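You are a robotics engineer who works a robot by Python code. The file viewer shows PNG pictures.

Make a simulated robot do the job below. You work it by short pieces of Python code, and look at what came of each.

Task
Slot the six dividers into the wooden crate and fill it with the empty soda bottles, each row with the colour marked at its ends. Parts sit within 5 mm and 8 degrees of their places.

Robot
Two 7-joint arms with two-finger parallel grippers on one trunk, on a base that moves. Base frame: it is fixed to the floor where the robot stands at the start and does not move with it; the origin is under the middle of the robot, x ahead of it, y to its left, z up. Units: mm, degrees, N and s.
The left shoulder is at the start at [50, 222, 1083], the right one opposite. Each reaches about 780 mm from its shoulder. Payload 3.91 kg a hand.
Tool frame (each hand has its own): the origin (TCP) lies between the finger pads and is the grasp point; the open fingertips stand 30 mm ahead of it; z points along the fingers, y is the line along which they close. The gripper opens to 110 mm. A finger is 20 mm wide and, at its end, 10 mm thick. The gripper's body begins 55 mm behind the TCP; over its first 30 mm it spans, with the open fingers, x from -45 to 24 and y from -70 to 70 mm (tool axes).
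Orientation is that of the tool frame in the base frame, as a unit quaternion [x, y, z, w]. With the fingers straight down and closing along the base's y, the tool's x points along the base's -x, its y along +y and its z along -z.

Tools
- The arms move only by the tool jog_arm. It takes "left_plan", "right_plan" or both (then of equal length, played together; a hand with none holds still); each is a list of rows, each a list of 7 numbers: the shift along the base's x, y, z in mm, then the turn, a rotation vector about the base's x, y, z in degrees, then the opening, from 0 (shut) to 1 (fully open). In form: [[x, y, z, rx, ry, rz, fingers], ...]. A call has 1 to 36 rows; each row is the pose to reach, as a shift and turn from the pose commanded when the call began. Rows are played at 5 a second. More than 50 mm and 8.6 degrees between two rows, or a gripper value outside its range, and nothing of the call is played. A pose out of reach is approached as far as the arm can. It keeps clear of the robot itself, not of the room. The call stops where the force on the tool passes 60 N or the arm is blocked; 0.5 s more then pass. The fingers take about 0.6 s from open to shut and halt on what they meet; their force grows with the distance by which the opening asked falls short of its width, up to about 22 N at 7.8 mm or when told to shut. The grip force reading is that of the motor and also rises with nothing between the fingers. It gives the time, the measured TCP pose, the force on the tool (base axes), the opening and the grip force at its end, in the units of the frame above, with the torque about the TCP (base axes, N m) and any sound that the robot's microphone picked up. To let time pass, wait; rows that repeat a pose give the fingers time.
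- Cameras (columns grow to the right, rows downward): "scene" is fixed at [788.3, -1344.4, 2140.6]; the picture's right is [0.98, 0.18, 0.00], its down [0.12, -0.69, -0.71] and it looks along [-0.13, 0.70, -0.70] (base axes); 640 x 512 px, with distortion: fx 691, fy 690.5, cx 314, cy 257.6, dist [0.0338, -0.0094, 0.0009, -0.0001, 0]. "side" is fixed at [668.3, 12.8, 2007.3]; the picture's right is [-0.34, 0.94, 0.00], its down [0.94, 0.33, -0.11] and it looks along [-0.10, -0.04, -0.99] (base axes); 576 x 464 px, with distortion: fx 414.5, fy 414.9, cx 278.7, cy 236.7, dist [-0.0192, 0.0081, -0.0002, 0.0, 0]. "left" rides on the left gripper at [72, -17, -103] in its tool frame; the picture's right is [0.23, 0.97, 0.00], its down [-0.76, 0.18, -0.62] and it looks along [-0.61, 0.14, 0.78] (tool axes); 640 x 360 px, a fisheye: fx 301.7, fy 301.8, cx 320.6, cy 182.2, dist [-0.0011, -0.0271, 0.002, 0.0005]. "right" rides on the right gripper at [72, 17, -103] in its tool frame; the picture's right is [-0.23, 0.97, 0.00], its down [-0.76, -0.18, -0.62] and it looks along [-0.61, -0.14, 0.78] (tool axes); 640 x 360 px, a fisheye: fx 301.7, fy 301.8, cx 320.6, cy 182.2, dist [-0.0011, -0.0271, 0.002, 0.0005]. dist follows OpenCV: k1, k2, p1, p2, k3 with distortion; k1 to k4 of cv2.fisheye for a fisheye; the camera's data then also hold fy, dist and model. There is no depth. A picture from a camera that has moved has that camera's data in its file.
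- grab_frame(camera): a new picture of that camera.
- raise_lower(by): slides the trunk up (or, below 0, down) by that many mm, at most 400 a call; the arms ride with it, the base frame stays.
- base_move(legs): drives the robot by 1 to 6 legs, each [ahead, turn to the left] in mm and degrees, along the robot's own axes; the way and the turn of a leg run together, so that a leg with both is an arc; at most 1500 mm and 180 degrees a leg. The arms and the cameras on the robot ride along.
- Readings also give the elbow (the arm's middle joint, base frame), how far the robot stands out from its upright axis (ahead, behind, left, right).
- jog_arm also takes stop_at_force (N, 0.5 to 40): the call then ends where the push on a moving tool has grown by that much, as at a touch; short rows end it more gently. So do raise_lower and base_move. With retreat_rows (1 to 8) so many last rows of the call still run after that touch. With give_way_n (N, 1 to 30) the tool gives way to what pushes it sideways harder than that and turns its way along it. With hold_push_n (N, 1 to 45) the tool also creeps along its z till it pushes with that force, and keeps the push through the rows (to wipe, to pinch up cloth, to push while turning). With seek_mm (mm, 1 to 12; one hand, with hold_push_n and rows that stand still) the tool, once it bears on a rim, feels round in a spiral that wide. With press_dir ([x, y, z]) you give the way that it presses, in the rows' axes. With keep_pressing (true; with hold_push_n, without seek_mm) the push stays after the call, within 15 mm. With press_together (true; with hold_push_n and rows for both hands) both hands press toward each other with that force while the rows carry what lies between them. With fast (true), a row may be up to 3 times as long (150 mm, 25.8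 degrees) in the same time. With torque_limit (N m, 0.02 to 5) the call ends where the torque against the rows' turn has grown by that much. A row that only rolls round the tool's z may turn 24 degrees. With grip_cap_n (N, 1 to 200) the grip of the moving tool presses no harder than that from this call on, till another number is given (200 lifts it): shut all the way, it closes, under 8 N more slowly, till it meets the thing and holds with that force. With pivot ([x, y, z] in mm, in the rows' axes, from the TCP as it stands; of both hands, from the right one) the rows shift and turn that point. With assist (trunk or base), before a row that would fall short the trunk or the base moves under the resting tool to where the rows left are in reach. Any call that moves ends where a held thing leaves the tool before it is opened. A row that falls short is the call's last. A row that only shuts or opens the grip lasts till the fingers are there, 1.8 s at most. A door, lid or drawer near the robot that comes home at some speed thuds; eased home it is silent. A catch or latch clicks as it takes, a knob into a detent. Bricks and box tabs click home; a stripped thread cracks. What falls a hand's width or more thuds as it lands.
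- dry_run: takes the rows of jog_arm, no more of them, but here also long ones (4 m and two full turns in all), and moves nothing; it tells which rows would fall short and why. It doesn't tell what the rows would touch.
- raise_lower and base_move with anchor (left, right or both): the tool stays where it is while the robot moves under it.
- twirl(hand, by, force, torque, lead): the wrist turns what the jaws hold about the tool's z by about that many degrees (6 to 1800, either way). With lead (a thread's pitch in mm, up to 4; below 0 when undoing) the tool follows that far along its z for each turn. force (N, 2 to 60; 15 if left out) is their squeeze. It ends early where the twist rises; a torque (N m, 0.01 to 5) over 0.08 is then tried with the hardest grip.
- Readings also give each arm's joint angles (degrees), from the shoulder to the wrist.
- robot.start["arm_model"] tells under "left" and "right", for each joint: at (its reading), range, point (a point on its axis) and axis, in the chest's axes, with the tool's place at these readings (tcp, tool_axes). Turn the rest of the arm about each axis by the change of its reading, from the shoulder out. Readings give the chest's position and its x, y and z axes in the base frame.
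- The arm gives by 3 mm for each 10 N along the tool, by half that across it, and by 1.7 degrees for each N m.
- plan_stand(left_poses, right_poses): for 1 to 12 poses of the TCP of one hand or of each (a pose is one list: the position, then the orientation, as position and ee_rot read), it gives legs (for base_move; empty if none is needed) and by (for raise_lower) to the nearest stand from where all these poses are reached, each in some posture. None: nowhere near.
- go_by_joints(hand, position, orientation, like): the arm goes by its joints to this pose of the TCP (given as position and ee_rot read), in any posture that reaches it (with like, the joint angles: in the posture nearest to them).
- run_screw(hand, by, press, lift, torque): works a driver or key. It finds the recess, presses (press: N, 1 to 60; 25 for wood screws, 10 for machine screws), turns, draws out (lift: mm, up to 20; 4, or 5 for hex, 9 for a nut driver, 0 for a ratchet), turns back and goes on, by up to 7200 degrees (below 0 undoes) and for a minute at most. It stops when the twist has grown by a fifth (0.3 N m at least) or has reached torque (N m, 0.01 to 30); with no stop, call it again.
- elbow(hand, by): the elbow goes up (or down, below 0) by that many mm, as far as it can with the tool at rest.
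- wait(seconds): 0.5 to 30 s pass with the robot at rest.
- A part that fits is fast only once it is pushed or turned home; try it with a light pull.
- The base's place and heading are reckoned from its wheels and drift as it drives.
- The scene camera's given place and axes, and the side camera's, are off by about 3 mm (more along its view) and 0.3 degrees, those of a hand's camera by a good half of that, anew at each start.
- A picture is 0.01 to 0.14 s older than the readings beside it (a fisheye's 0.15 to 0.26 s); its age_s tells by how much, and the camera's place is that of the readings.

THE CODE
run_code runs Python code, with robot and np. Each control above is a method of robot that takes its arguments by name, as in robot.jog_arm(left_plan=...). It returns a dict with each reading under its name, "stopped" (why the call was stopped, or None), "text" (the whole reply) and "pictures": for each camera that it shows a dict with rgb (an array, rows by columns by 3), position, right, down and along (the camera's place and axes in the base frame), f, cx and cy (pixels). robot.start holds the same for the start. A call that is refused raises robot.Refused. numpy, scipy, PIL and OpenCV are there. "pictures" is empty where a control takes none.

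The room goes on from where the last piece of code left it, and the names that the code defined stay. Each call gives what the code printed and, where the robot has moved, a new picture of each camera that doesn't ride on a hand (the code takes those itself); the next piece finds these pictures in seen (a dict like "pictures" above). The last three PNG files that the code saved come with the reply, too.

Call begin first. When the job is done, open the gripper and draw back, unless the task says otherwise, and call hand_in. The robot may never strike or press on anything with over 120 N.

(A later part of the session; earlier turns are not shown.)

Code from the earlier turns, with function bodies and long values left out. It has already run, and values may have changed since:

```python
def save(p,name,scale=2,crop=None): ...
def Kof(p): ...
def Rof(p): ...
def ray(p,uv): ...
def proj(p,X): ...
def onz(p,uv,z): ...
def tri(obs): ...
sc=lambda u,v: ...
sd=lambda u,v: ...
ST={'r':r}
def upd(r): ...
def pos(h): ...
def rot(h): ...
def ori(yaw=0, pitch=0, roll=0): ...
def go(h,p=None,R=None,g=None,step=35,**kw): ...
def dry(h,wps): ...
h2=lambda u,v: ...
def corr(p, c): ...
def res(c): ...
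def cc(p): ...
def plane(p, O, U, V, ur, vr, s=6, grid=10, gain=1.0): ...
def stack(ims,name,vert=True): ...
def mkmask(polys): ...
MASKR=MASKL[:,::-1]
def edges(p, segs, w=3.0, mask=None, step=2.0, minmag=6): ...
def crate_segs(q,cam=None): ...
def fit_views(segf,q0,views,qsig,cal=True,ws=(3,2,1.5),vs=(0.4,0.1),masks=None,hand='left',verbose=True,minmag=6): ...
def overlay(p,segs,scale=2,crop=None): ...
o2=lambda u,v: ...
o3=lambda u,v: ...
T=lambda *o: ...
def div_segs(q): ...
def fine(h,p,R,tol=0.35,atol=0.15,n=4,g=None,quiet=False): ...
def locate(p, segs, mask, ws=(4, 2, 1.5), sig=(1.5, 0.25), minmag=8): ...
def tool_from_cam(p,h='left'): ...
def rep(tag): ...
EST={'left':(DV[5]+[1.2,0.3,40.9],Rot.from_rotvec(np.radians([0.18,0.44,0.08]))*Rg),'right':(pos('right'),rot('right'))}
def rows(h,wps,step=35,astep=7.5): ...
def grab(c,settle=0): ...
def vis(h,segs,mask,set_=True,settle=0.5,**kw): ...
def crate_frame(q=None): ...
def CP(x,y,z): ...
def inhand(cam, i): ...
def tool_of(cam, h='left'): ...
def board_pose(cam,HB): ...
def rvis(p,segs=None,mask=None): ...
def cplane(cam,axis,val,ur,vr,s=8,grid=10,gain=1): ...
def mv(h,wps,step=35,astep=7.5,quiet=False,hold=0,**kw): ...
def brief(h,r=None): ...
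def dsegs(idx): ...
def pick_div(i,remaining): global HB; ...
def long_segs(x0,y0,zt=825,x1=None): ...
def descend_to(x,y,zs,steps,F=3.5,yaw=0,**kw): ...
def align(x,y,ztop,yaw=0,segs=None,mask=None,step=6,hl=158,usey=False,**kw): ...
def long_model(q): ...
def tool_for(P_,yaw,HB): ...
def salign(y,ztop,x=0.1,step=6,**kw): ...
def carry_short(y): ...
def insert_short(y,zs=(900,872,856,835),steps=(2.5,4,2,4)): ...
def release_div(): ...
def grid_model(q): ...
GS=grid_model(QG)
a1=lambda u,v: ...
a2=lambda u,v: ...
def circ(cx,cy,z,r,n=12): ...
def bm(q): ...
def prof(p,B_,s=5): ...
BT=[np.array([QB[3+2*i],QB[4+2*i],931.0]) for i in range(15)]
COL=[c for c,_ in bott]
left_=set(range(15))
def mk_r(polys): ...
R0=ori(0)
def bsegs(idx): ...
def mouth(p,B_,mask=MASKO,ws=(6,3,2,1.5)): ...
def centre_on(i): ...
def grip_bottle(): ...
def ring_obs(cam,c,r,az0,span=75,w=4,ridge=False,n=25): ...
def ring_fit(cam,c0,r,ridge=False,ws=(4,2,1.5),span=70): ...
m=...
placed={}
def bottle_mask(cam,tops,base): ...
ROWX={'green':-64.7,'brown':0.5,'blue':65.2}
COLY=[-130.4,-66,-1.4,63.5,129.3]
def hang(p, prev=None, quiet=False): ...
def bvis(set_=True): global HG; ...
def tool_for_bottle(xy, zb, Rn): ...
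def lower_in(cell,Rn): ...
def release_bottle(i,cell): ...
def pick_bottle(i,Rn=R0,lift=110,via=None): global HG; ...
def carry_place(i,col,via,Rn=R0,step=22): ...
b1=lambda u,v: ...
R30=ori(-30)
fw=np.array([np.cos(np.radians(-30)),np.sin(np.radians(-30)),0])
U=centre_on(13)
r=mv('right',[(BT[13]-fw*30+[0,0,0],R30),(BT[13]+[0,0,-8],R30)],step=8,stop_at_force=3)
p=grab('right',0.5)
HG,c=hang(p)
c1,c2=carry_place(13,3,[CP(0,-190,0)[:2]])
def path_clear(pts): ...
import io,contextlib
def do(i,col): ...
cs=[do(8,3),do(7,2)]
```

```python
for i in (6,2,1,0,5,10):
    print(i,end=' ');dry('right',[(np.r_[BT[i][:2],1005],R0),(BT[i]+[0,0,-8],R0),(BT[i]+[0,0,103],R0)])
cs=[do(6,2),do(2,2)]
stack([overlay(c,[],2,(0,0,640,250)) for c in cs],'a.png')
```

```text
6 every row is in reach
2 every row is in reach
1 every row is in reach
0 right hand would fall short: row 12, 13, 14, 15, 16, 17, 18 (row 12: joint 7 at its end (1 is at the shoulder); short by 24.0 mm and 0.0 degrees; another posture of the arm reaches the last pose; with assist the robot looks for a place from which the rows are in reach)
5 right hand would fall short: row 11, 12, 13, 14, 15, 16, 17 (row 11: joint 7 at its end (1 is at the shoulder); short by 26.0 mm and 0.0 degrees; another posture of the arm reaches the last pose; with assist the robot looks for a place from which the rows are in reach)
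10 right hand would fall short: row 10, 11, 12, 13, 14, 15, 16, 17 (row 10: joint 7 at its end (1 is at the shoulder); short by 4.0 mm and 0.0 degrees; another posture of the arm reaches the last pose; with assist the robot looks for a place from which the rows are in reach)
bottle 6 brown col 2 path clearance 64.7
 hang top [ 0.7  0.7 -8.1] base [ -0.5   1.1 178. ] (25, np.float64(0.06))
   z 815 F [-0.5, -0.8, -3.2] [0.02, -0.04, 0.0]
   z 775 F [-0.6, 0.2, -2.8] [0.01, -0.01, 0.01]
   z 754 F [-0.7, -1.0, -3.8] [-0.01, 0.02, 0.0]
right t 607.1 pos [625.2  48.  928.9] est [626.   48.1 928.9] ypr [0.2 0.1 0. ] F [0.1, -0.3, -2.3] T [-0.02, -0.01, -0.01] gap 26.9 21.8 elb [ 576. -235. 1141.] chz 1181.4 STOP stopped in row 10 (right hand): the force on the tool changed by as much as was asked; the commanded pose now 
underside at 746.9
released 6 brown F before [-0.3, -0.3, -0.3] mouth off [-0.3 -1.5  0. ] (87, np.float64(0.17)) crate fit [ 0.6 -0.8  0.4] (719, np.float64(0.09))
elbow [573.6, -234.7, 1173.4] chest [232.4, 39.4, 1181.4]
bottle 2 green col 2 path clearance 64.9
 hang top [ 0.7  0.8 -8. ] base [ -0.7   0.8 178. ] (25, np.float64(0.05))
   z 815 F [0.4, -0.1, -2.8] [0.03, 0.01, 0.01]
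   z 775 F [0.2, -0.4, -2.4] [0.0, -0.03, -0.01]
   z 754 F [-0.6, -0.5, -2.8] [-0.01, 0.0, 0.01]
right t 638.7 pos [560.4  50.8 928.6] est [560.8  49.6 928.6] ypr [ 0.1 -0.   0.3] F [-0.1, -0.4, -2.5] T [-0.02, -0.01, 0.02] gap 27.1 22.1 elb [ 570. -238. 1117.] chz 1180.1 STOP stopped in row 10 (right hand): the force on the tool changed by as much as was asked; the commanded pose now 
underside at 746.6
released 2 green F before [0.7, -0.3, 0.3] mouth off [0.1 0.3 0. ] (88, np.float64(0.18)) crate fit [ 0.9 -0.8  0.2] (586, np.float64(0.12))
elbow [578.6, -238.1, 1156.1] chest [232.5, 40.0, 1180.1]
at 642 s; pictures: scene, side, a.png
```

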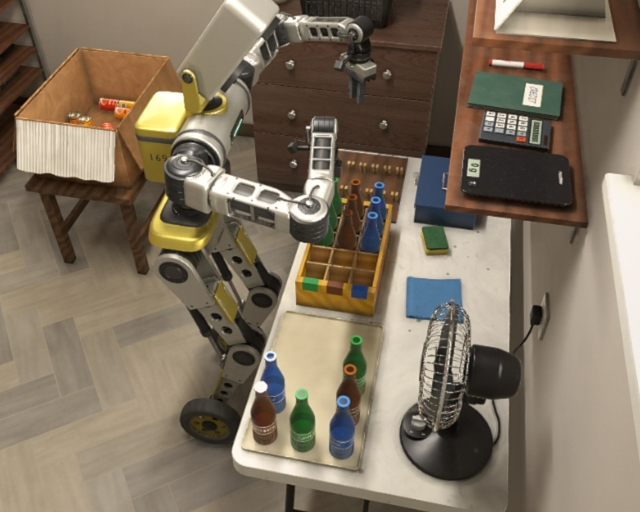

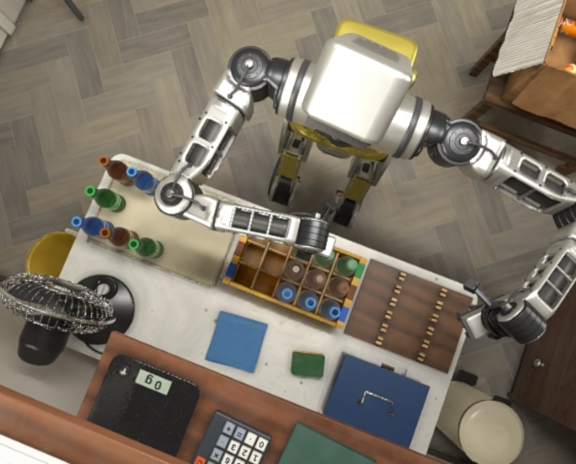

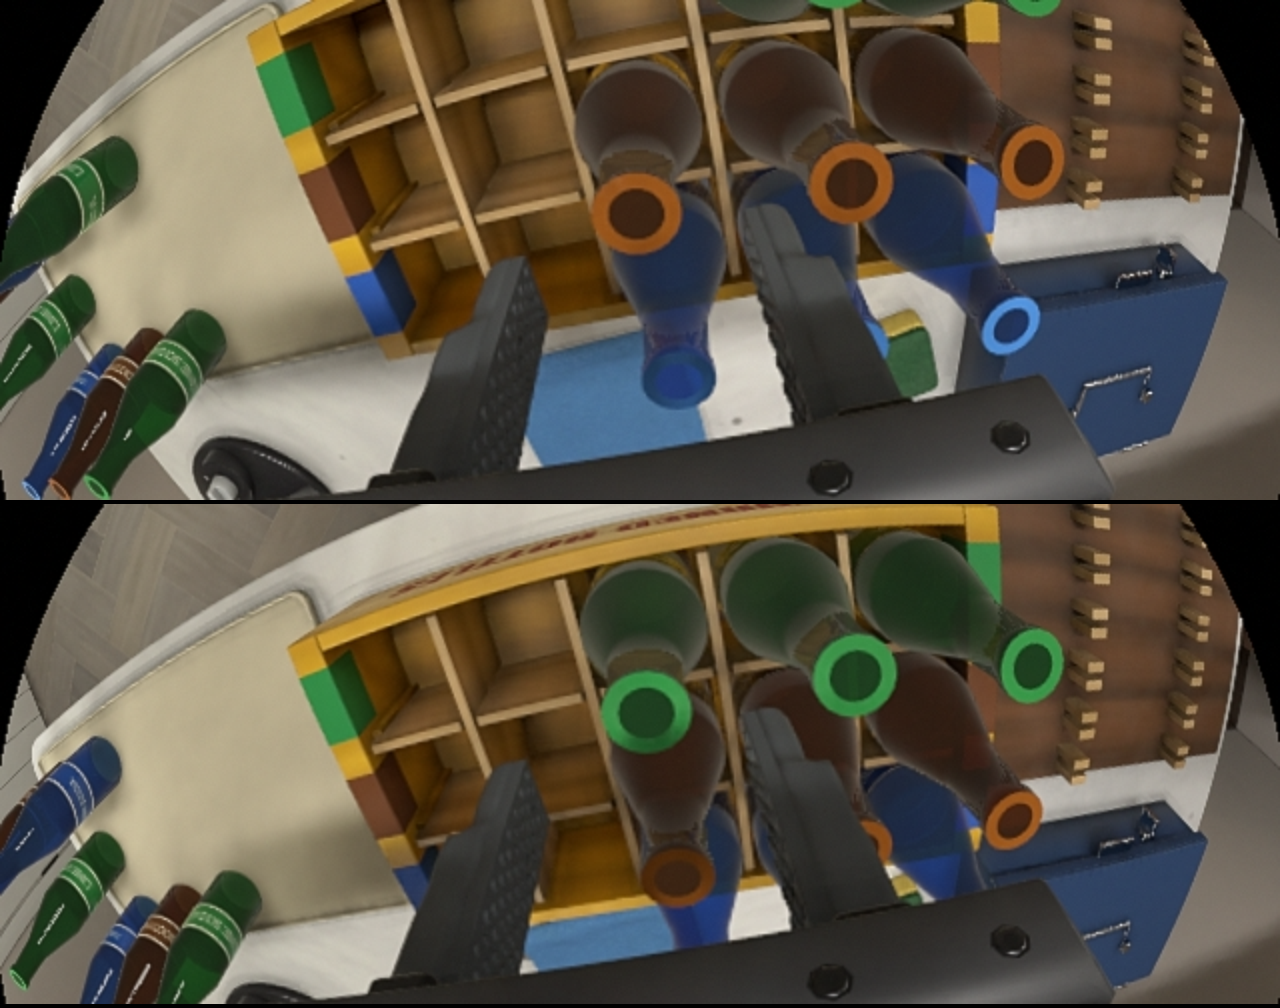

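```python
def do(i,col,Rp=R0):
    x=ROWX[COL[i]]
    via=[np.array([BT[i][0]+(-290-BT[i][1])*0.025,-300.]),CP(x,-235,0)[:2]]
    left_.discard(i);d=path_clear([BT[i][:2]]+via+[CP(x,COLY[col],0)[:2]]);left_.add(i)
    print('bottle',i,COL[i],'col',col,'path clearance',round(d,1));assert d>62
    t=robot.dry_run(right_plan=rows('right',[(np.r_[BT[i][:2],1005],Rp),(BT[i]+[0,0,-8],Rp),(BT[i]+[0,0,103],Rp),(np.r_[via[0],1034],R0)],50,8.5))['text'];assert 'every row' in t,t
    buf=io.StringIO()
    try:
        with contextlib.redirect_stdout(buf):
            p=pick_bottle(i,Rp);c1,c2=carry_place(i,col,via)
    except Exception:
        print(buf.getvalue());raise
    for l in buf.getvalue().split('\n'):
        if any(k in l for k in('hang','   z','underside','released','EST','>>')): print(l)
    print('elbow',ST['r']['right_elbow'],'chest',ST['r']['chest position'])
    return c2
upd(robot.elbow(hand='right',by=50));brief('right')
cs=[do(1,1,R30),do(12,1),do(11,1,ori(-15))]
stack([overlay(c,[],2,(0,0,640,250)) for c in cs],'a.png')
```

```text
right t 643.3 pos [ 560.1   48.2 1002.3] est [ 560.8   49.6 1002.3] ypr [0.  0.  0.2] F [-0.3, 0.4, -0.2] T [-0.03, 0.03, 0.02] gap 52.4 0.0 elb [ 574. -238. 1208.] chz 1180.2 
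bottle 1 blue col 1 path clearance 64.6
 hang top [ 0.3  0.9 -8. ] base [ -0.2   0.6 178. ] (25, np.float64(0.06))
   z 815 F [0.1, 0.5, -2.4] [-0.02, 0.03, -0.03]
   z 775 F [0.6, -0.4, -2.2] [-0.01, -0.02, 0.03]
   z 754 F [0.1, -0.1, -3.4] [0.01, -0.01, 0.0]
right t 673.6 pos [687.6 -18.1 929.7] est [688.7 -18.2 929.7] ypr [ 0.3 -0.   0.1] F [-1.4, 0.0, -1.9] T [0.07, -0.03, 0.0] gap 26.9 21.7 elb [ 568. -277. 1152.] chz 1172.0 STOP stopped in row 9 (right hand): the force on the tool changed by as much as was asked; the commanded pose now l
underside at 747.7
released 1 blue F before [0.3, -0.2, -0.1] mouth off [-0.3 -0.4  0. ] (92, np.float64(0.16)) crate fit [ 0.9 -0.5 -1.7] (400, np.float64(0.1))
elbow [565.0, -280.0, 1190.2] chest [232.1, 39.8, 1172.0]
bottle 12 green col 1 path clearance 64.6
 hang top [-0.2  0.9 -8. ] base [ -1.2   0.6 178. ] (25, np.float64(0.04))
   z 815 F [0.2, 0.2, -1.5] [-0.02, 0.0, 0.0]
   z 775 F [0.2, 1.0, -2.1] [-0.02, 0.01, 0.03]
   z 754 F [0.3, 0.3, -3.7] [0.01, -0.01, -0.01]
right t 706.7 pos [558.2 -16.2 928.4] est [558.4 -15.  928.4] ypr [0.2 0.3 0.1] F [-0.3, -0.2, -3.1] T [-0.01, 0.03, 0.01] gap 27.6 21.4 elb [ 556. -298. 1157.] chz 1173.3 STOP stopped in row 10 (right hand): the force on the tool changed by as much as was asked; the commanded pose now 
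underside at 746.4
released 12 green F before [0.5, -0.1, -0.1] mouth off [ 0.4 -0.9  0. ] (90, np.float64(0.13)) crate fit [1.6 0.5 0.5] (491, np.float64(0.16))
elbow [554.5, -303.3, 1194.4] chest [232.0, 40.0, 1173.3]
bottle 11 brown col 1 path clearance 64.6
 hang top [ 0.3  0.8 -8.1] base [ -0.4   0.8 178. ] (25, np.float64(0.05))
   z 815 F [0.6, 0.5, -2.6] [0.03, 0.01, -0.01]
   z 775 F [0.5, 0.4, -3.1] [-0.01, -0.01, 0.01]
   z 754 F [0.4, -0.9, -3.1] [0.01, 0.0, 0.03]
right t 742.3 pos [622.8 -16.2 929. ] est [624.  -16.5 929. ] ypr [ 0.2  0.2 -0.3] F [0.1, -0.1, -2.8] T [0.01, -0.01, -0.01] gap 27.2 21.1 elb [ 558. -293. 1140.] chz 1178.5 STOP stopped in row 10 (right hand): the force on the tool changed by as much as was asked; the commanded pose now 
underside at 747.0
released 11 brown F before [-1.1, 0.3, 0.3] mouth off [-1.2 -0.7  0. ] (89, np.float64(0.16)) crate fit [ 0.3 -1.1 -0.8] (486, np.float64(0.11))
elbow [560.2, -293.4, 1178.5] chest [232.3, 38.6, 1178.5]
at 746 s; pictures: scene, side, a.png
```

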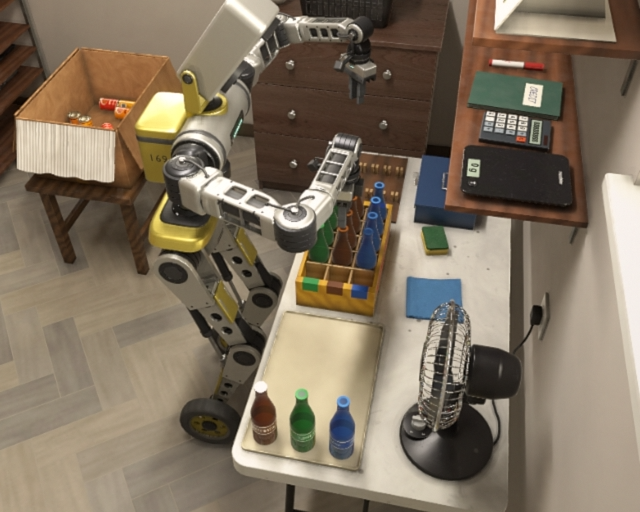

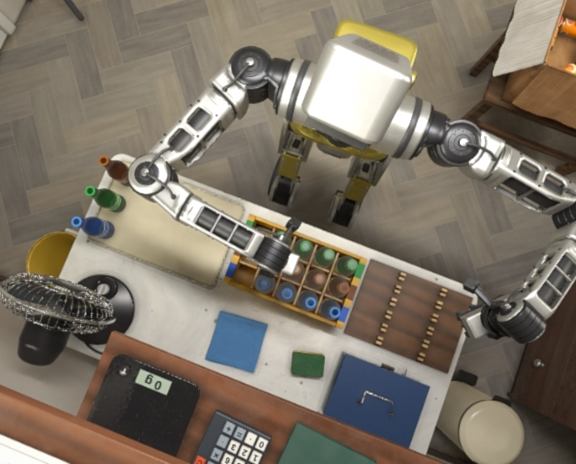

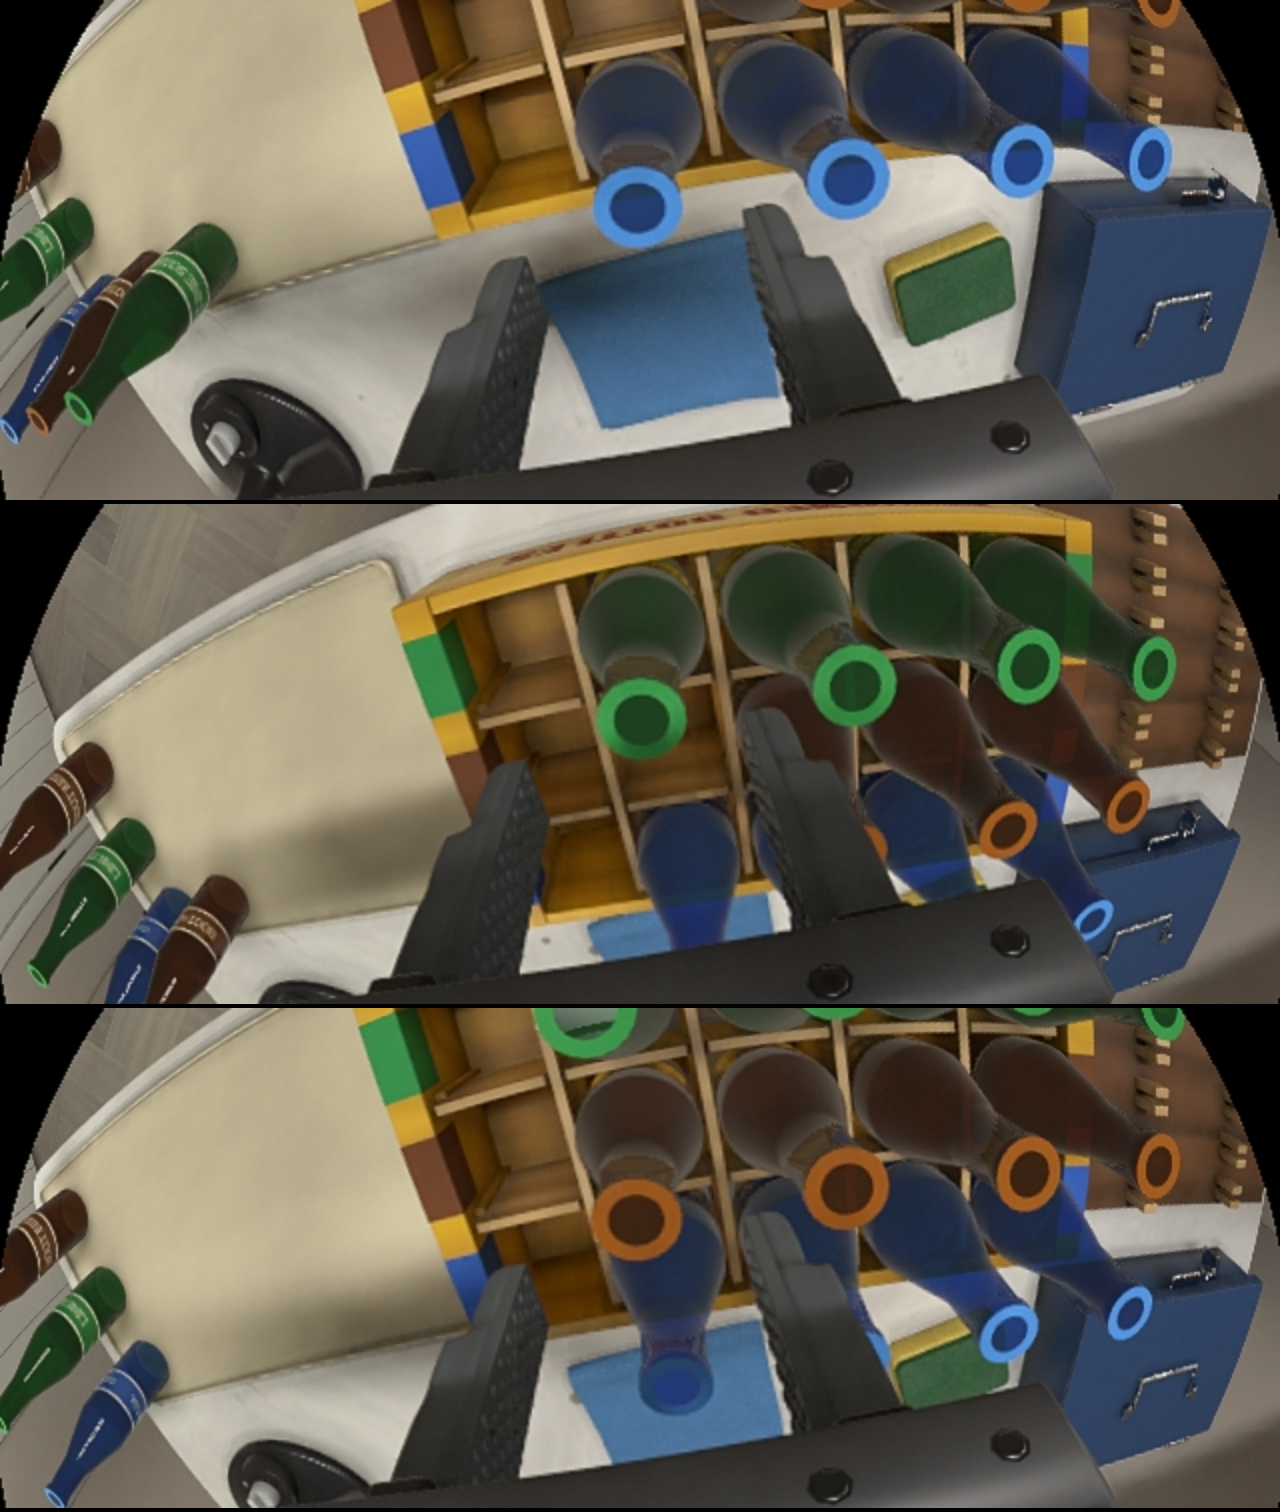

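```python
cs=[]
for i in (10,0,5): cs.append(do(i,0,ori(-35)))
stack([overlay(c,[],2,(0,0,640,250)) for c in cs],'a.png')
```

```text
bottle 10 blue col 0 path clearance 64.4
 hang top [ 0.1  0.8 -8.1] base [ -0.1   0.4 178. ] (25, np.float64(0.04))
   z 815 F [-0.2, 0.4, -2.6] [0.02, -0.03, 0.01]
   z 775 F [0.1, -0.1, -2.4] [0.02, -0.01, -0.02]
   z 754 F [-0.2, 0.2, -2.5] [0.01, 0.0, 0.02]
right t 778.4 pos [686.2 -82.2 928.9] est [687.  -82.4 928.9] ypr [-0.1 -0.3 -0.2] F [0.4, -0.4, -3.0] T [0.03, -0.02, 0.02] gap 27.3 21.1 elb [ 537. -329. 1140.] chz 1178.1 STOP stopped in row 9 (right hand): the force on the tool changed by as much as was asked; the commanded pose now l
underside at 746.9
released 10 blue F before [-0.2, -1.0, -0.4] mouth off [ 0.2 -0.7  0. ] (91, np.float64(0.12)) crate fit [ 1.5 -0.3 -1.2] (222, np.float64(0.11))
elbow [543.4, -329.9, 1177.4] chest [232.2, 39.4, 1178.2]
bottle 0 brown col 0 path clearance 64.4
 hang top [ 0.1  0.9 -8.1] base [ -0.7   0.3 178. ] (25, np.float64(0.05))
   z 815 F [0.3, 0.1, -3.1] [-0.02, 0.03, 0.0]
   z 775 F [0.0, 0.0, -2.6] [0.0, 0.0, -0.01]
   z 754 F [-0.2, 0.3, -3.1] [0.01, 0.03, 0.02]
right t 813.7 pos [620.8 -80.1 929.8] est [622.3 -81.  929.8] ypr [-0.   0.2 -0.1] F [-0.6, -0.4, -2.6] T [0.0, 0.02, 0.01] gap 27.2 21.3 elb [ 526. -351. 1122.] chz 1174.2 STOP stopped in row 10 (right hand): the force on the tool changed by as much as was asked; the commanded pose now 
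underside at 747.8
released 0 brown F before [-0.1, 0.5, -0.5] mouth off [-1.1 -0.9  0. ] (90, np.float64(0.15)) crate fit [ 1.3 -0.3 -1.2] (281, np.float64(0.12))
elbow [528.9, -353.4, 1151.8] chest [231.5, 38.7, 1174.2]
bottle 5 green col 0 path clearance 64.4
 hang top [-0.1  0.5 -8.1] base [  0.2   1.3 178. ] (25, np.float64(0.07))
   z 815 F [0.7, -0.7, -2.6] [0.0, -0.02, -0.01]
   z 775 F [-0.1, 0.2, -2.9] [0.0, 0.01, -0.01]
   z 754 F [-0.5, 0.5, -3.2] [0.0, 0.02, 0.03]
right t 845.5 pos [556.2 -77.7 928.9] est [557.  -79.  928.9] ypr [ 0.2  0.  -0.3] F [-0.5, -0.5, -2.7] T [0.03, 0.0, -0.04] gap 27.6 21.1 elb [ 514. -362. 1114.] chz 1174.2 STOP stopped in row 11 (right hand): the force on the tool changed by as much as was asked; the commanded pose now 
underside at 746.9
released 5 green F before [0.6, -0.3, 0.2] mouth off [-2.3  0.7  0. ] (96, np.float64(0.18)) crate fit [ 1.9  0.2 -0.6] (244, np.float64(0.18))
elbow [520.1, -361.8, 1150.0] chest [231.5, 38.7, 1174.3]
at 849 s; pictures: scene, side, a.png
```

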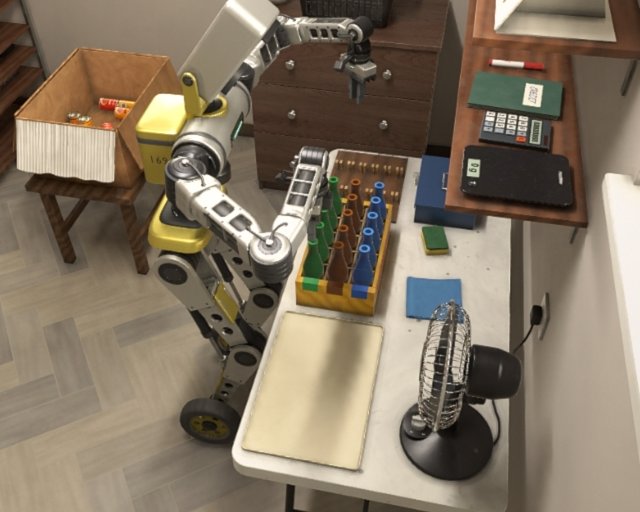

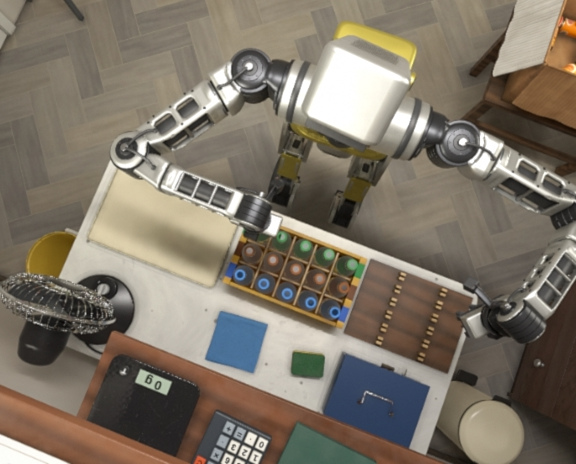

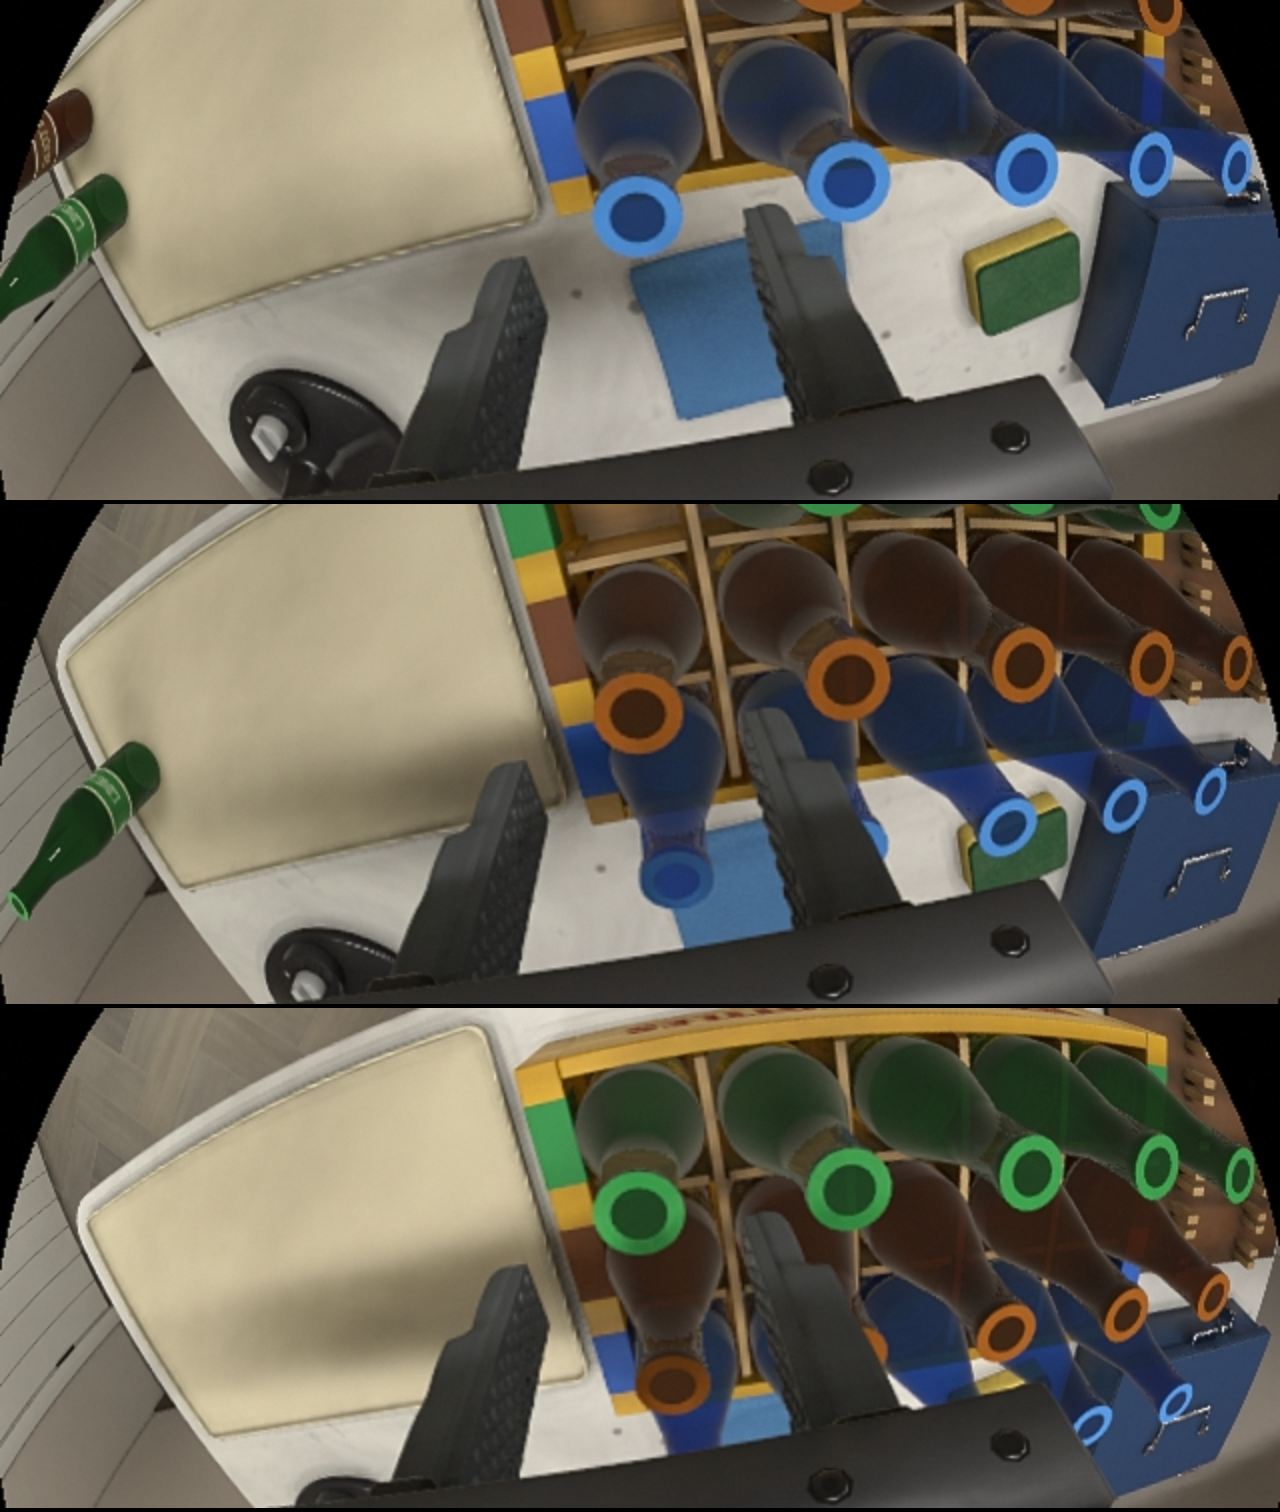

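```python
go('right',(575,-20,1070),R0,1.0,quiet=True);Z1=grab('right',0.5)
go('right',(575,110,1070),R0,quiet=True);Z2=grab('right',0.5)
go('right',(650,45,1070),R0,quiet=True);Z3=grab('right',0.5)
ids=sorted(placed,key=lambda i:(COL[i],placed[i][1]))
cz=[]
for p in (Z1,Z2,Z3):
    x,cam,c=locate(p,GS,bottle_mask(cc(p),list(placed.values()),MASKR),sig=(1.2,0.1),ws=(3,2,1.5),minmag=6);print(x.round(1),c);cz.append(cam)
o,Rz=crate_frame()
for i in ids:
    ob_=[]
    for cam in cz:
        u=proj(cam,placed[i])
        if 12<u[1]<340 and MASKR[int(u[1]),int(u[0])]:
            m,c=mouth(cam,placed[i],MASKR,ws=(3,2,1.5));ob_.append((cam,proj(cam,m)))
    if len(ob_)>1: X,e=tri(ob_);print(COL[i],Rz.inv().apply(X-o).round(1),'off',Rz.inv().apply(X-placed[i]).round(1),len(ob_))
    else: print(COL[i],'one view',Rz.inv().apply(m-placed[i]).round(1))
mv('right',[((600,-100,1080),R0),((540,-330,1080),ori(-20))],step=35)
go('left',None,None,1.0,hold=3)
stack([overlay(c,[],2,(0,0,640,250)) for c in (Z1,Z3)],'a.png')
Df=grab('side');Sf=grab('scene')
stack([overlay(Df,[],5,(200,195,390,345)),overlay(Sf,[],5,(280,160,410,325))],'b.png',vert=False)
```

```text
[ 1.2 -0.5 -0.6  0.1 -0.1  0.1] (216, np.float64(0.14))
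[ 0.5  1.   0.  -0.   0.   0. ] (264, np.float64(0.14))
[ 0.2 -0.8  1.   0.1  0.  -0.1] (213, np.float64(0.09))
blue one view [-0.1 -1.   0. ]
blue [ 65.1 -66.5 936.6] off [-0.1 -0.5 -0.1] 3
blue [ 66.6  -1.3 936.8] off [1.4 0.1 0.1] 3
blue [ 65.8  62.8 937.1] off [ 0.6 -0.7  0.4] 2
blue [ 66.2 129.1 937.1] off [ 1.  -0.2  0.4] 3
brown [  -0.4 -131.7  936.5] off [-0.9 -1.3 -0.2] 3
brown [ -0.4 -67.  935.9] off [-0.9 -1.  -0.8] 2
brown [  0.2  -2.9 936.7] off [-0.3 -1.5  0. ] 3
brown [  1.2  62.9 936.8] off [ 0.7 -0.6  0.1] 3
brown [ -0.1 129.3 936.8] off [-0.6 -0.   0.1] 3
green [ -66.9 -130.1  936.7] off [-2.2  0.3 -0. ] 3
green [-64.4 -66.9 936.9] off [ 0.3 -0.9  0.2] 2
green [-64.6  -1.2 936.7] off [0.1 0.2 0. ] 2
green [-65.8  63.1 936.6] off [-1.1 -0.4 -0.1] 2
green [-63.4 128.5 936.7] off [ 1.3 -0.8 -0. ] 2
right t 857.0 pos [ 540.4 -330.5 1079.2] est [ 540. -330. 1080.] ypr [-19.6   0.    0.1] F [-0.4, 0.5, 0.3] T [0.02, 0.01, 0.01] gap 109.8 0.2 elb [ 308. -479. 1183.] chz 1174.7 
left t 858.3 pos [ 588.4  450.8 1060.8] est [ 588.5  449.7 1063.2] ypr [45.2  0.4 -0.4] F [-0.4, -0.1, 0.1] T [0.03, 0.05, 0.03] gap 109.9 0.1 elb [ 330.  556. 1175.] chz 1174.7
at 858 s; pictures: scene, side, a.png, b.png
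```

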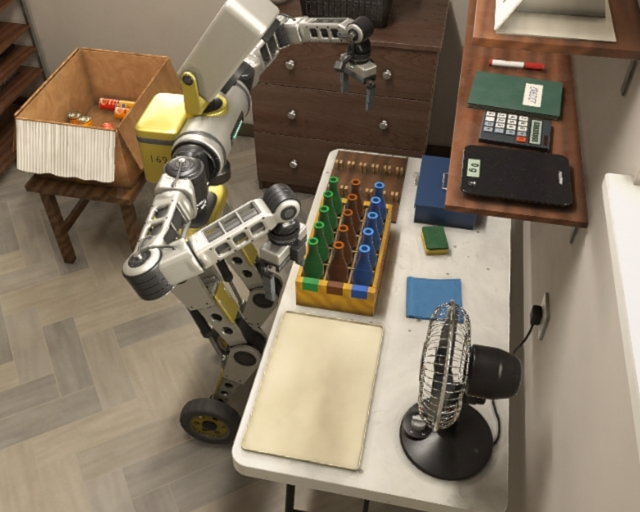

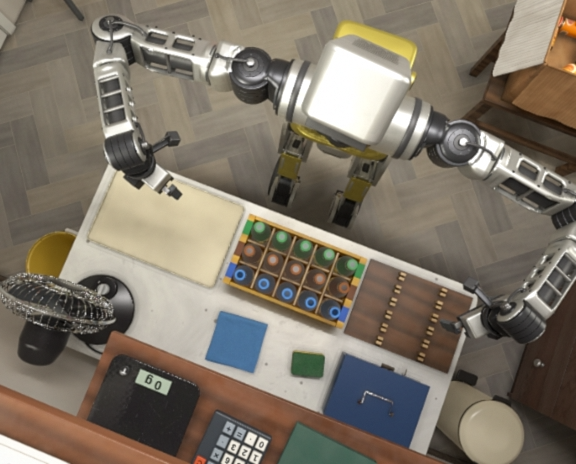

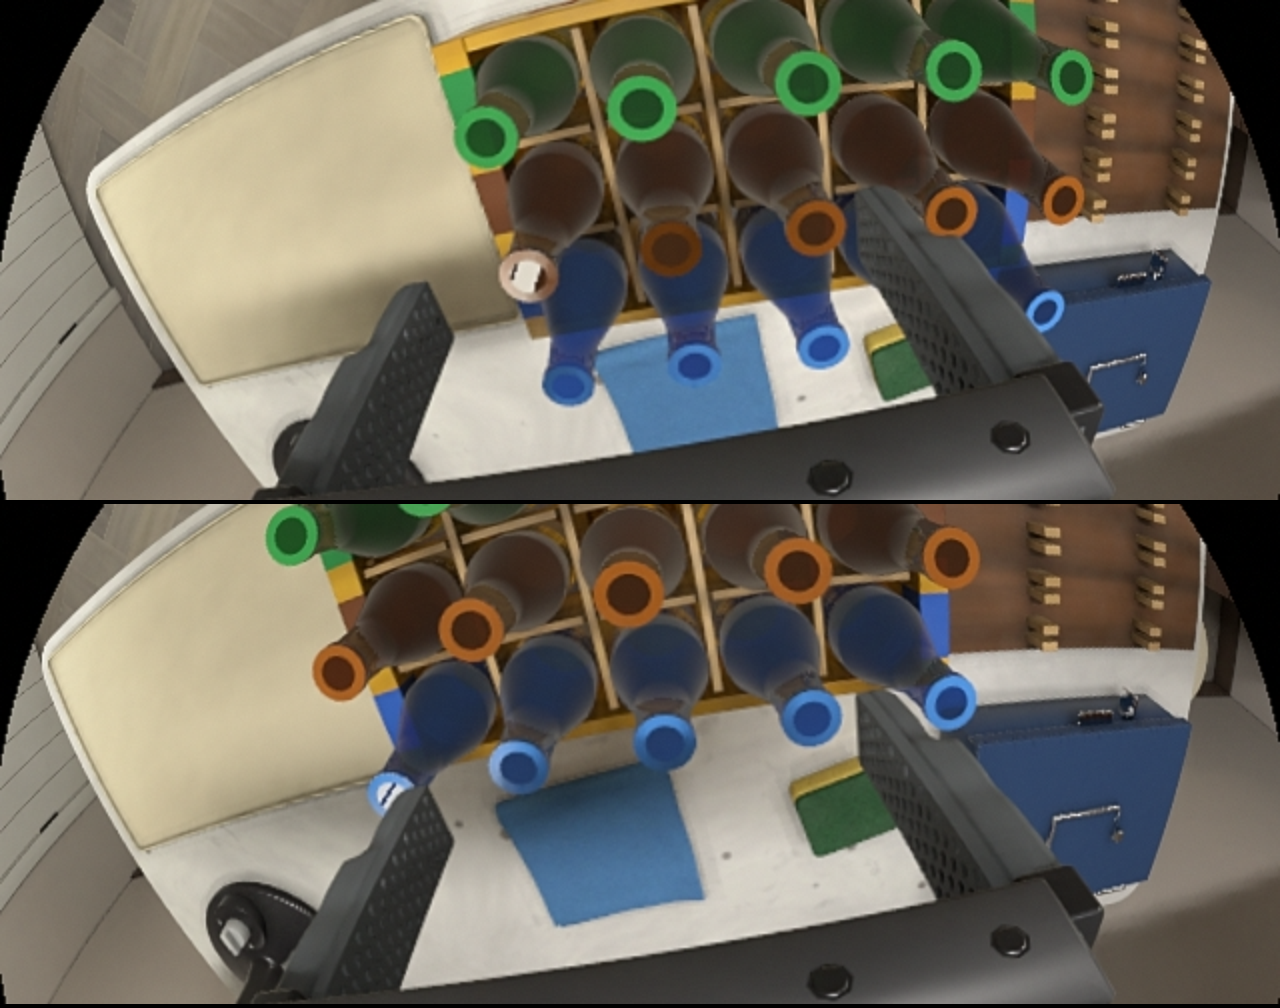

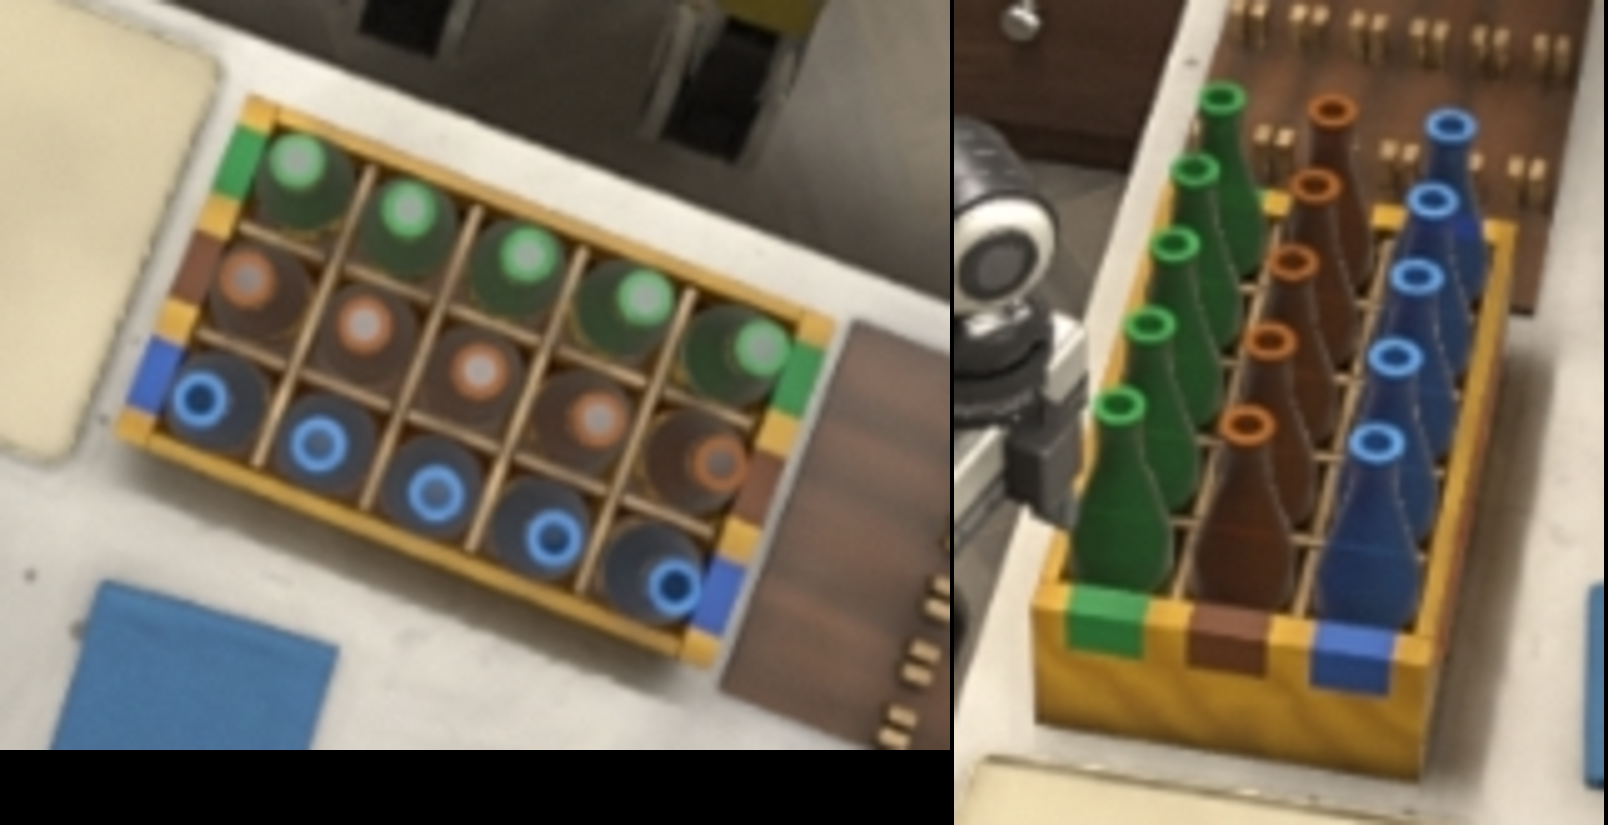

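Request:
hand_in()

```text
Handed in.
```

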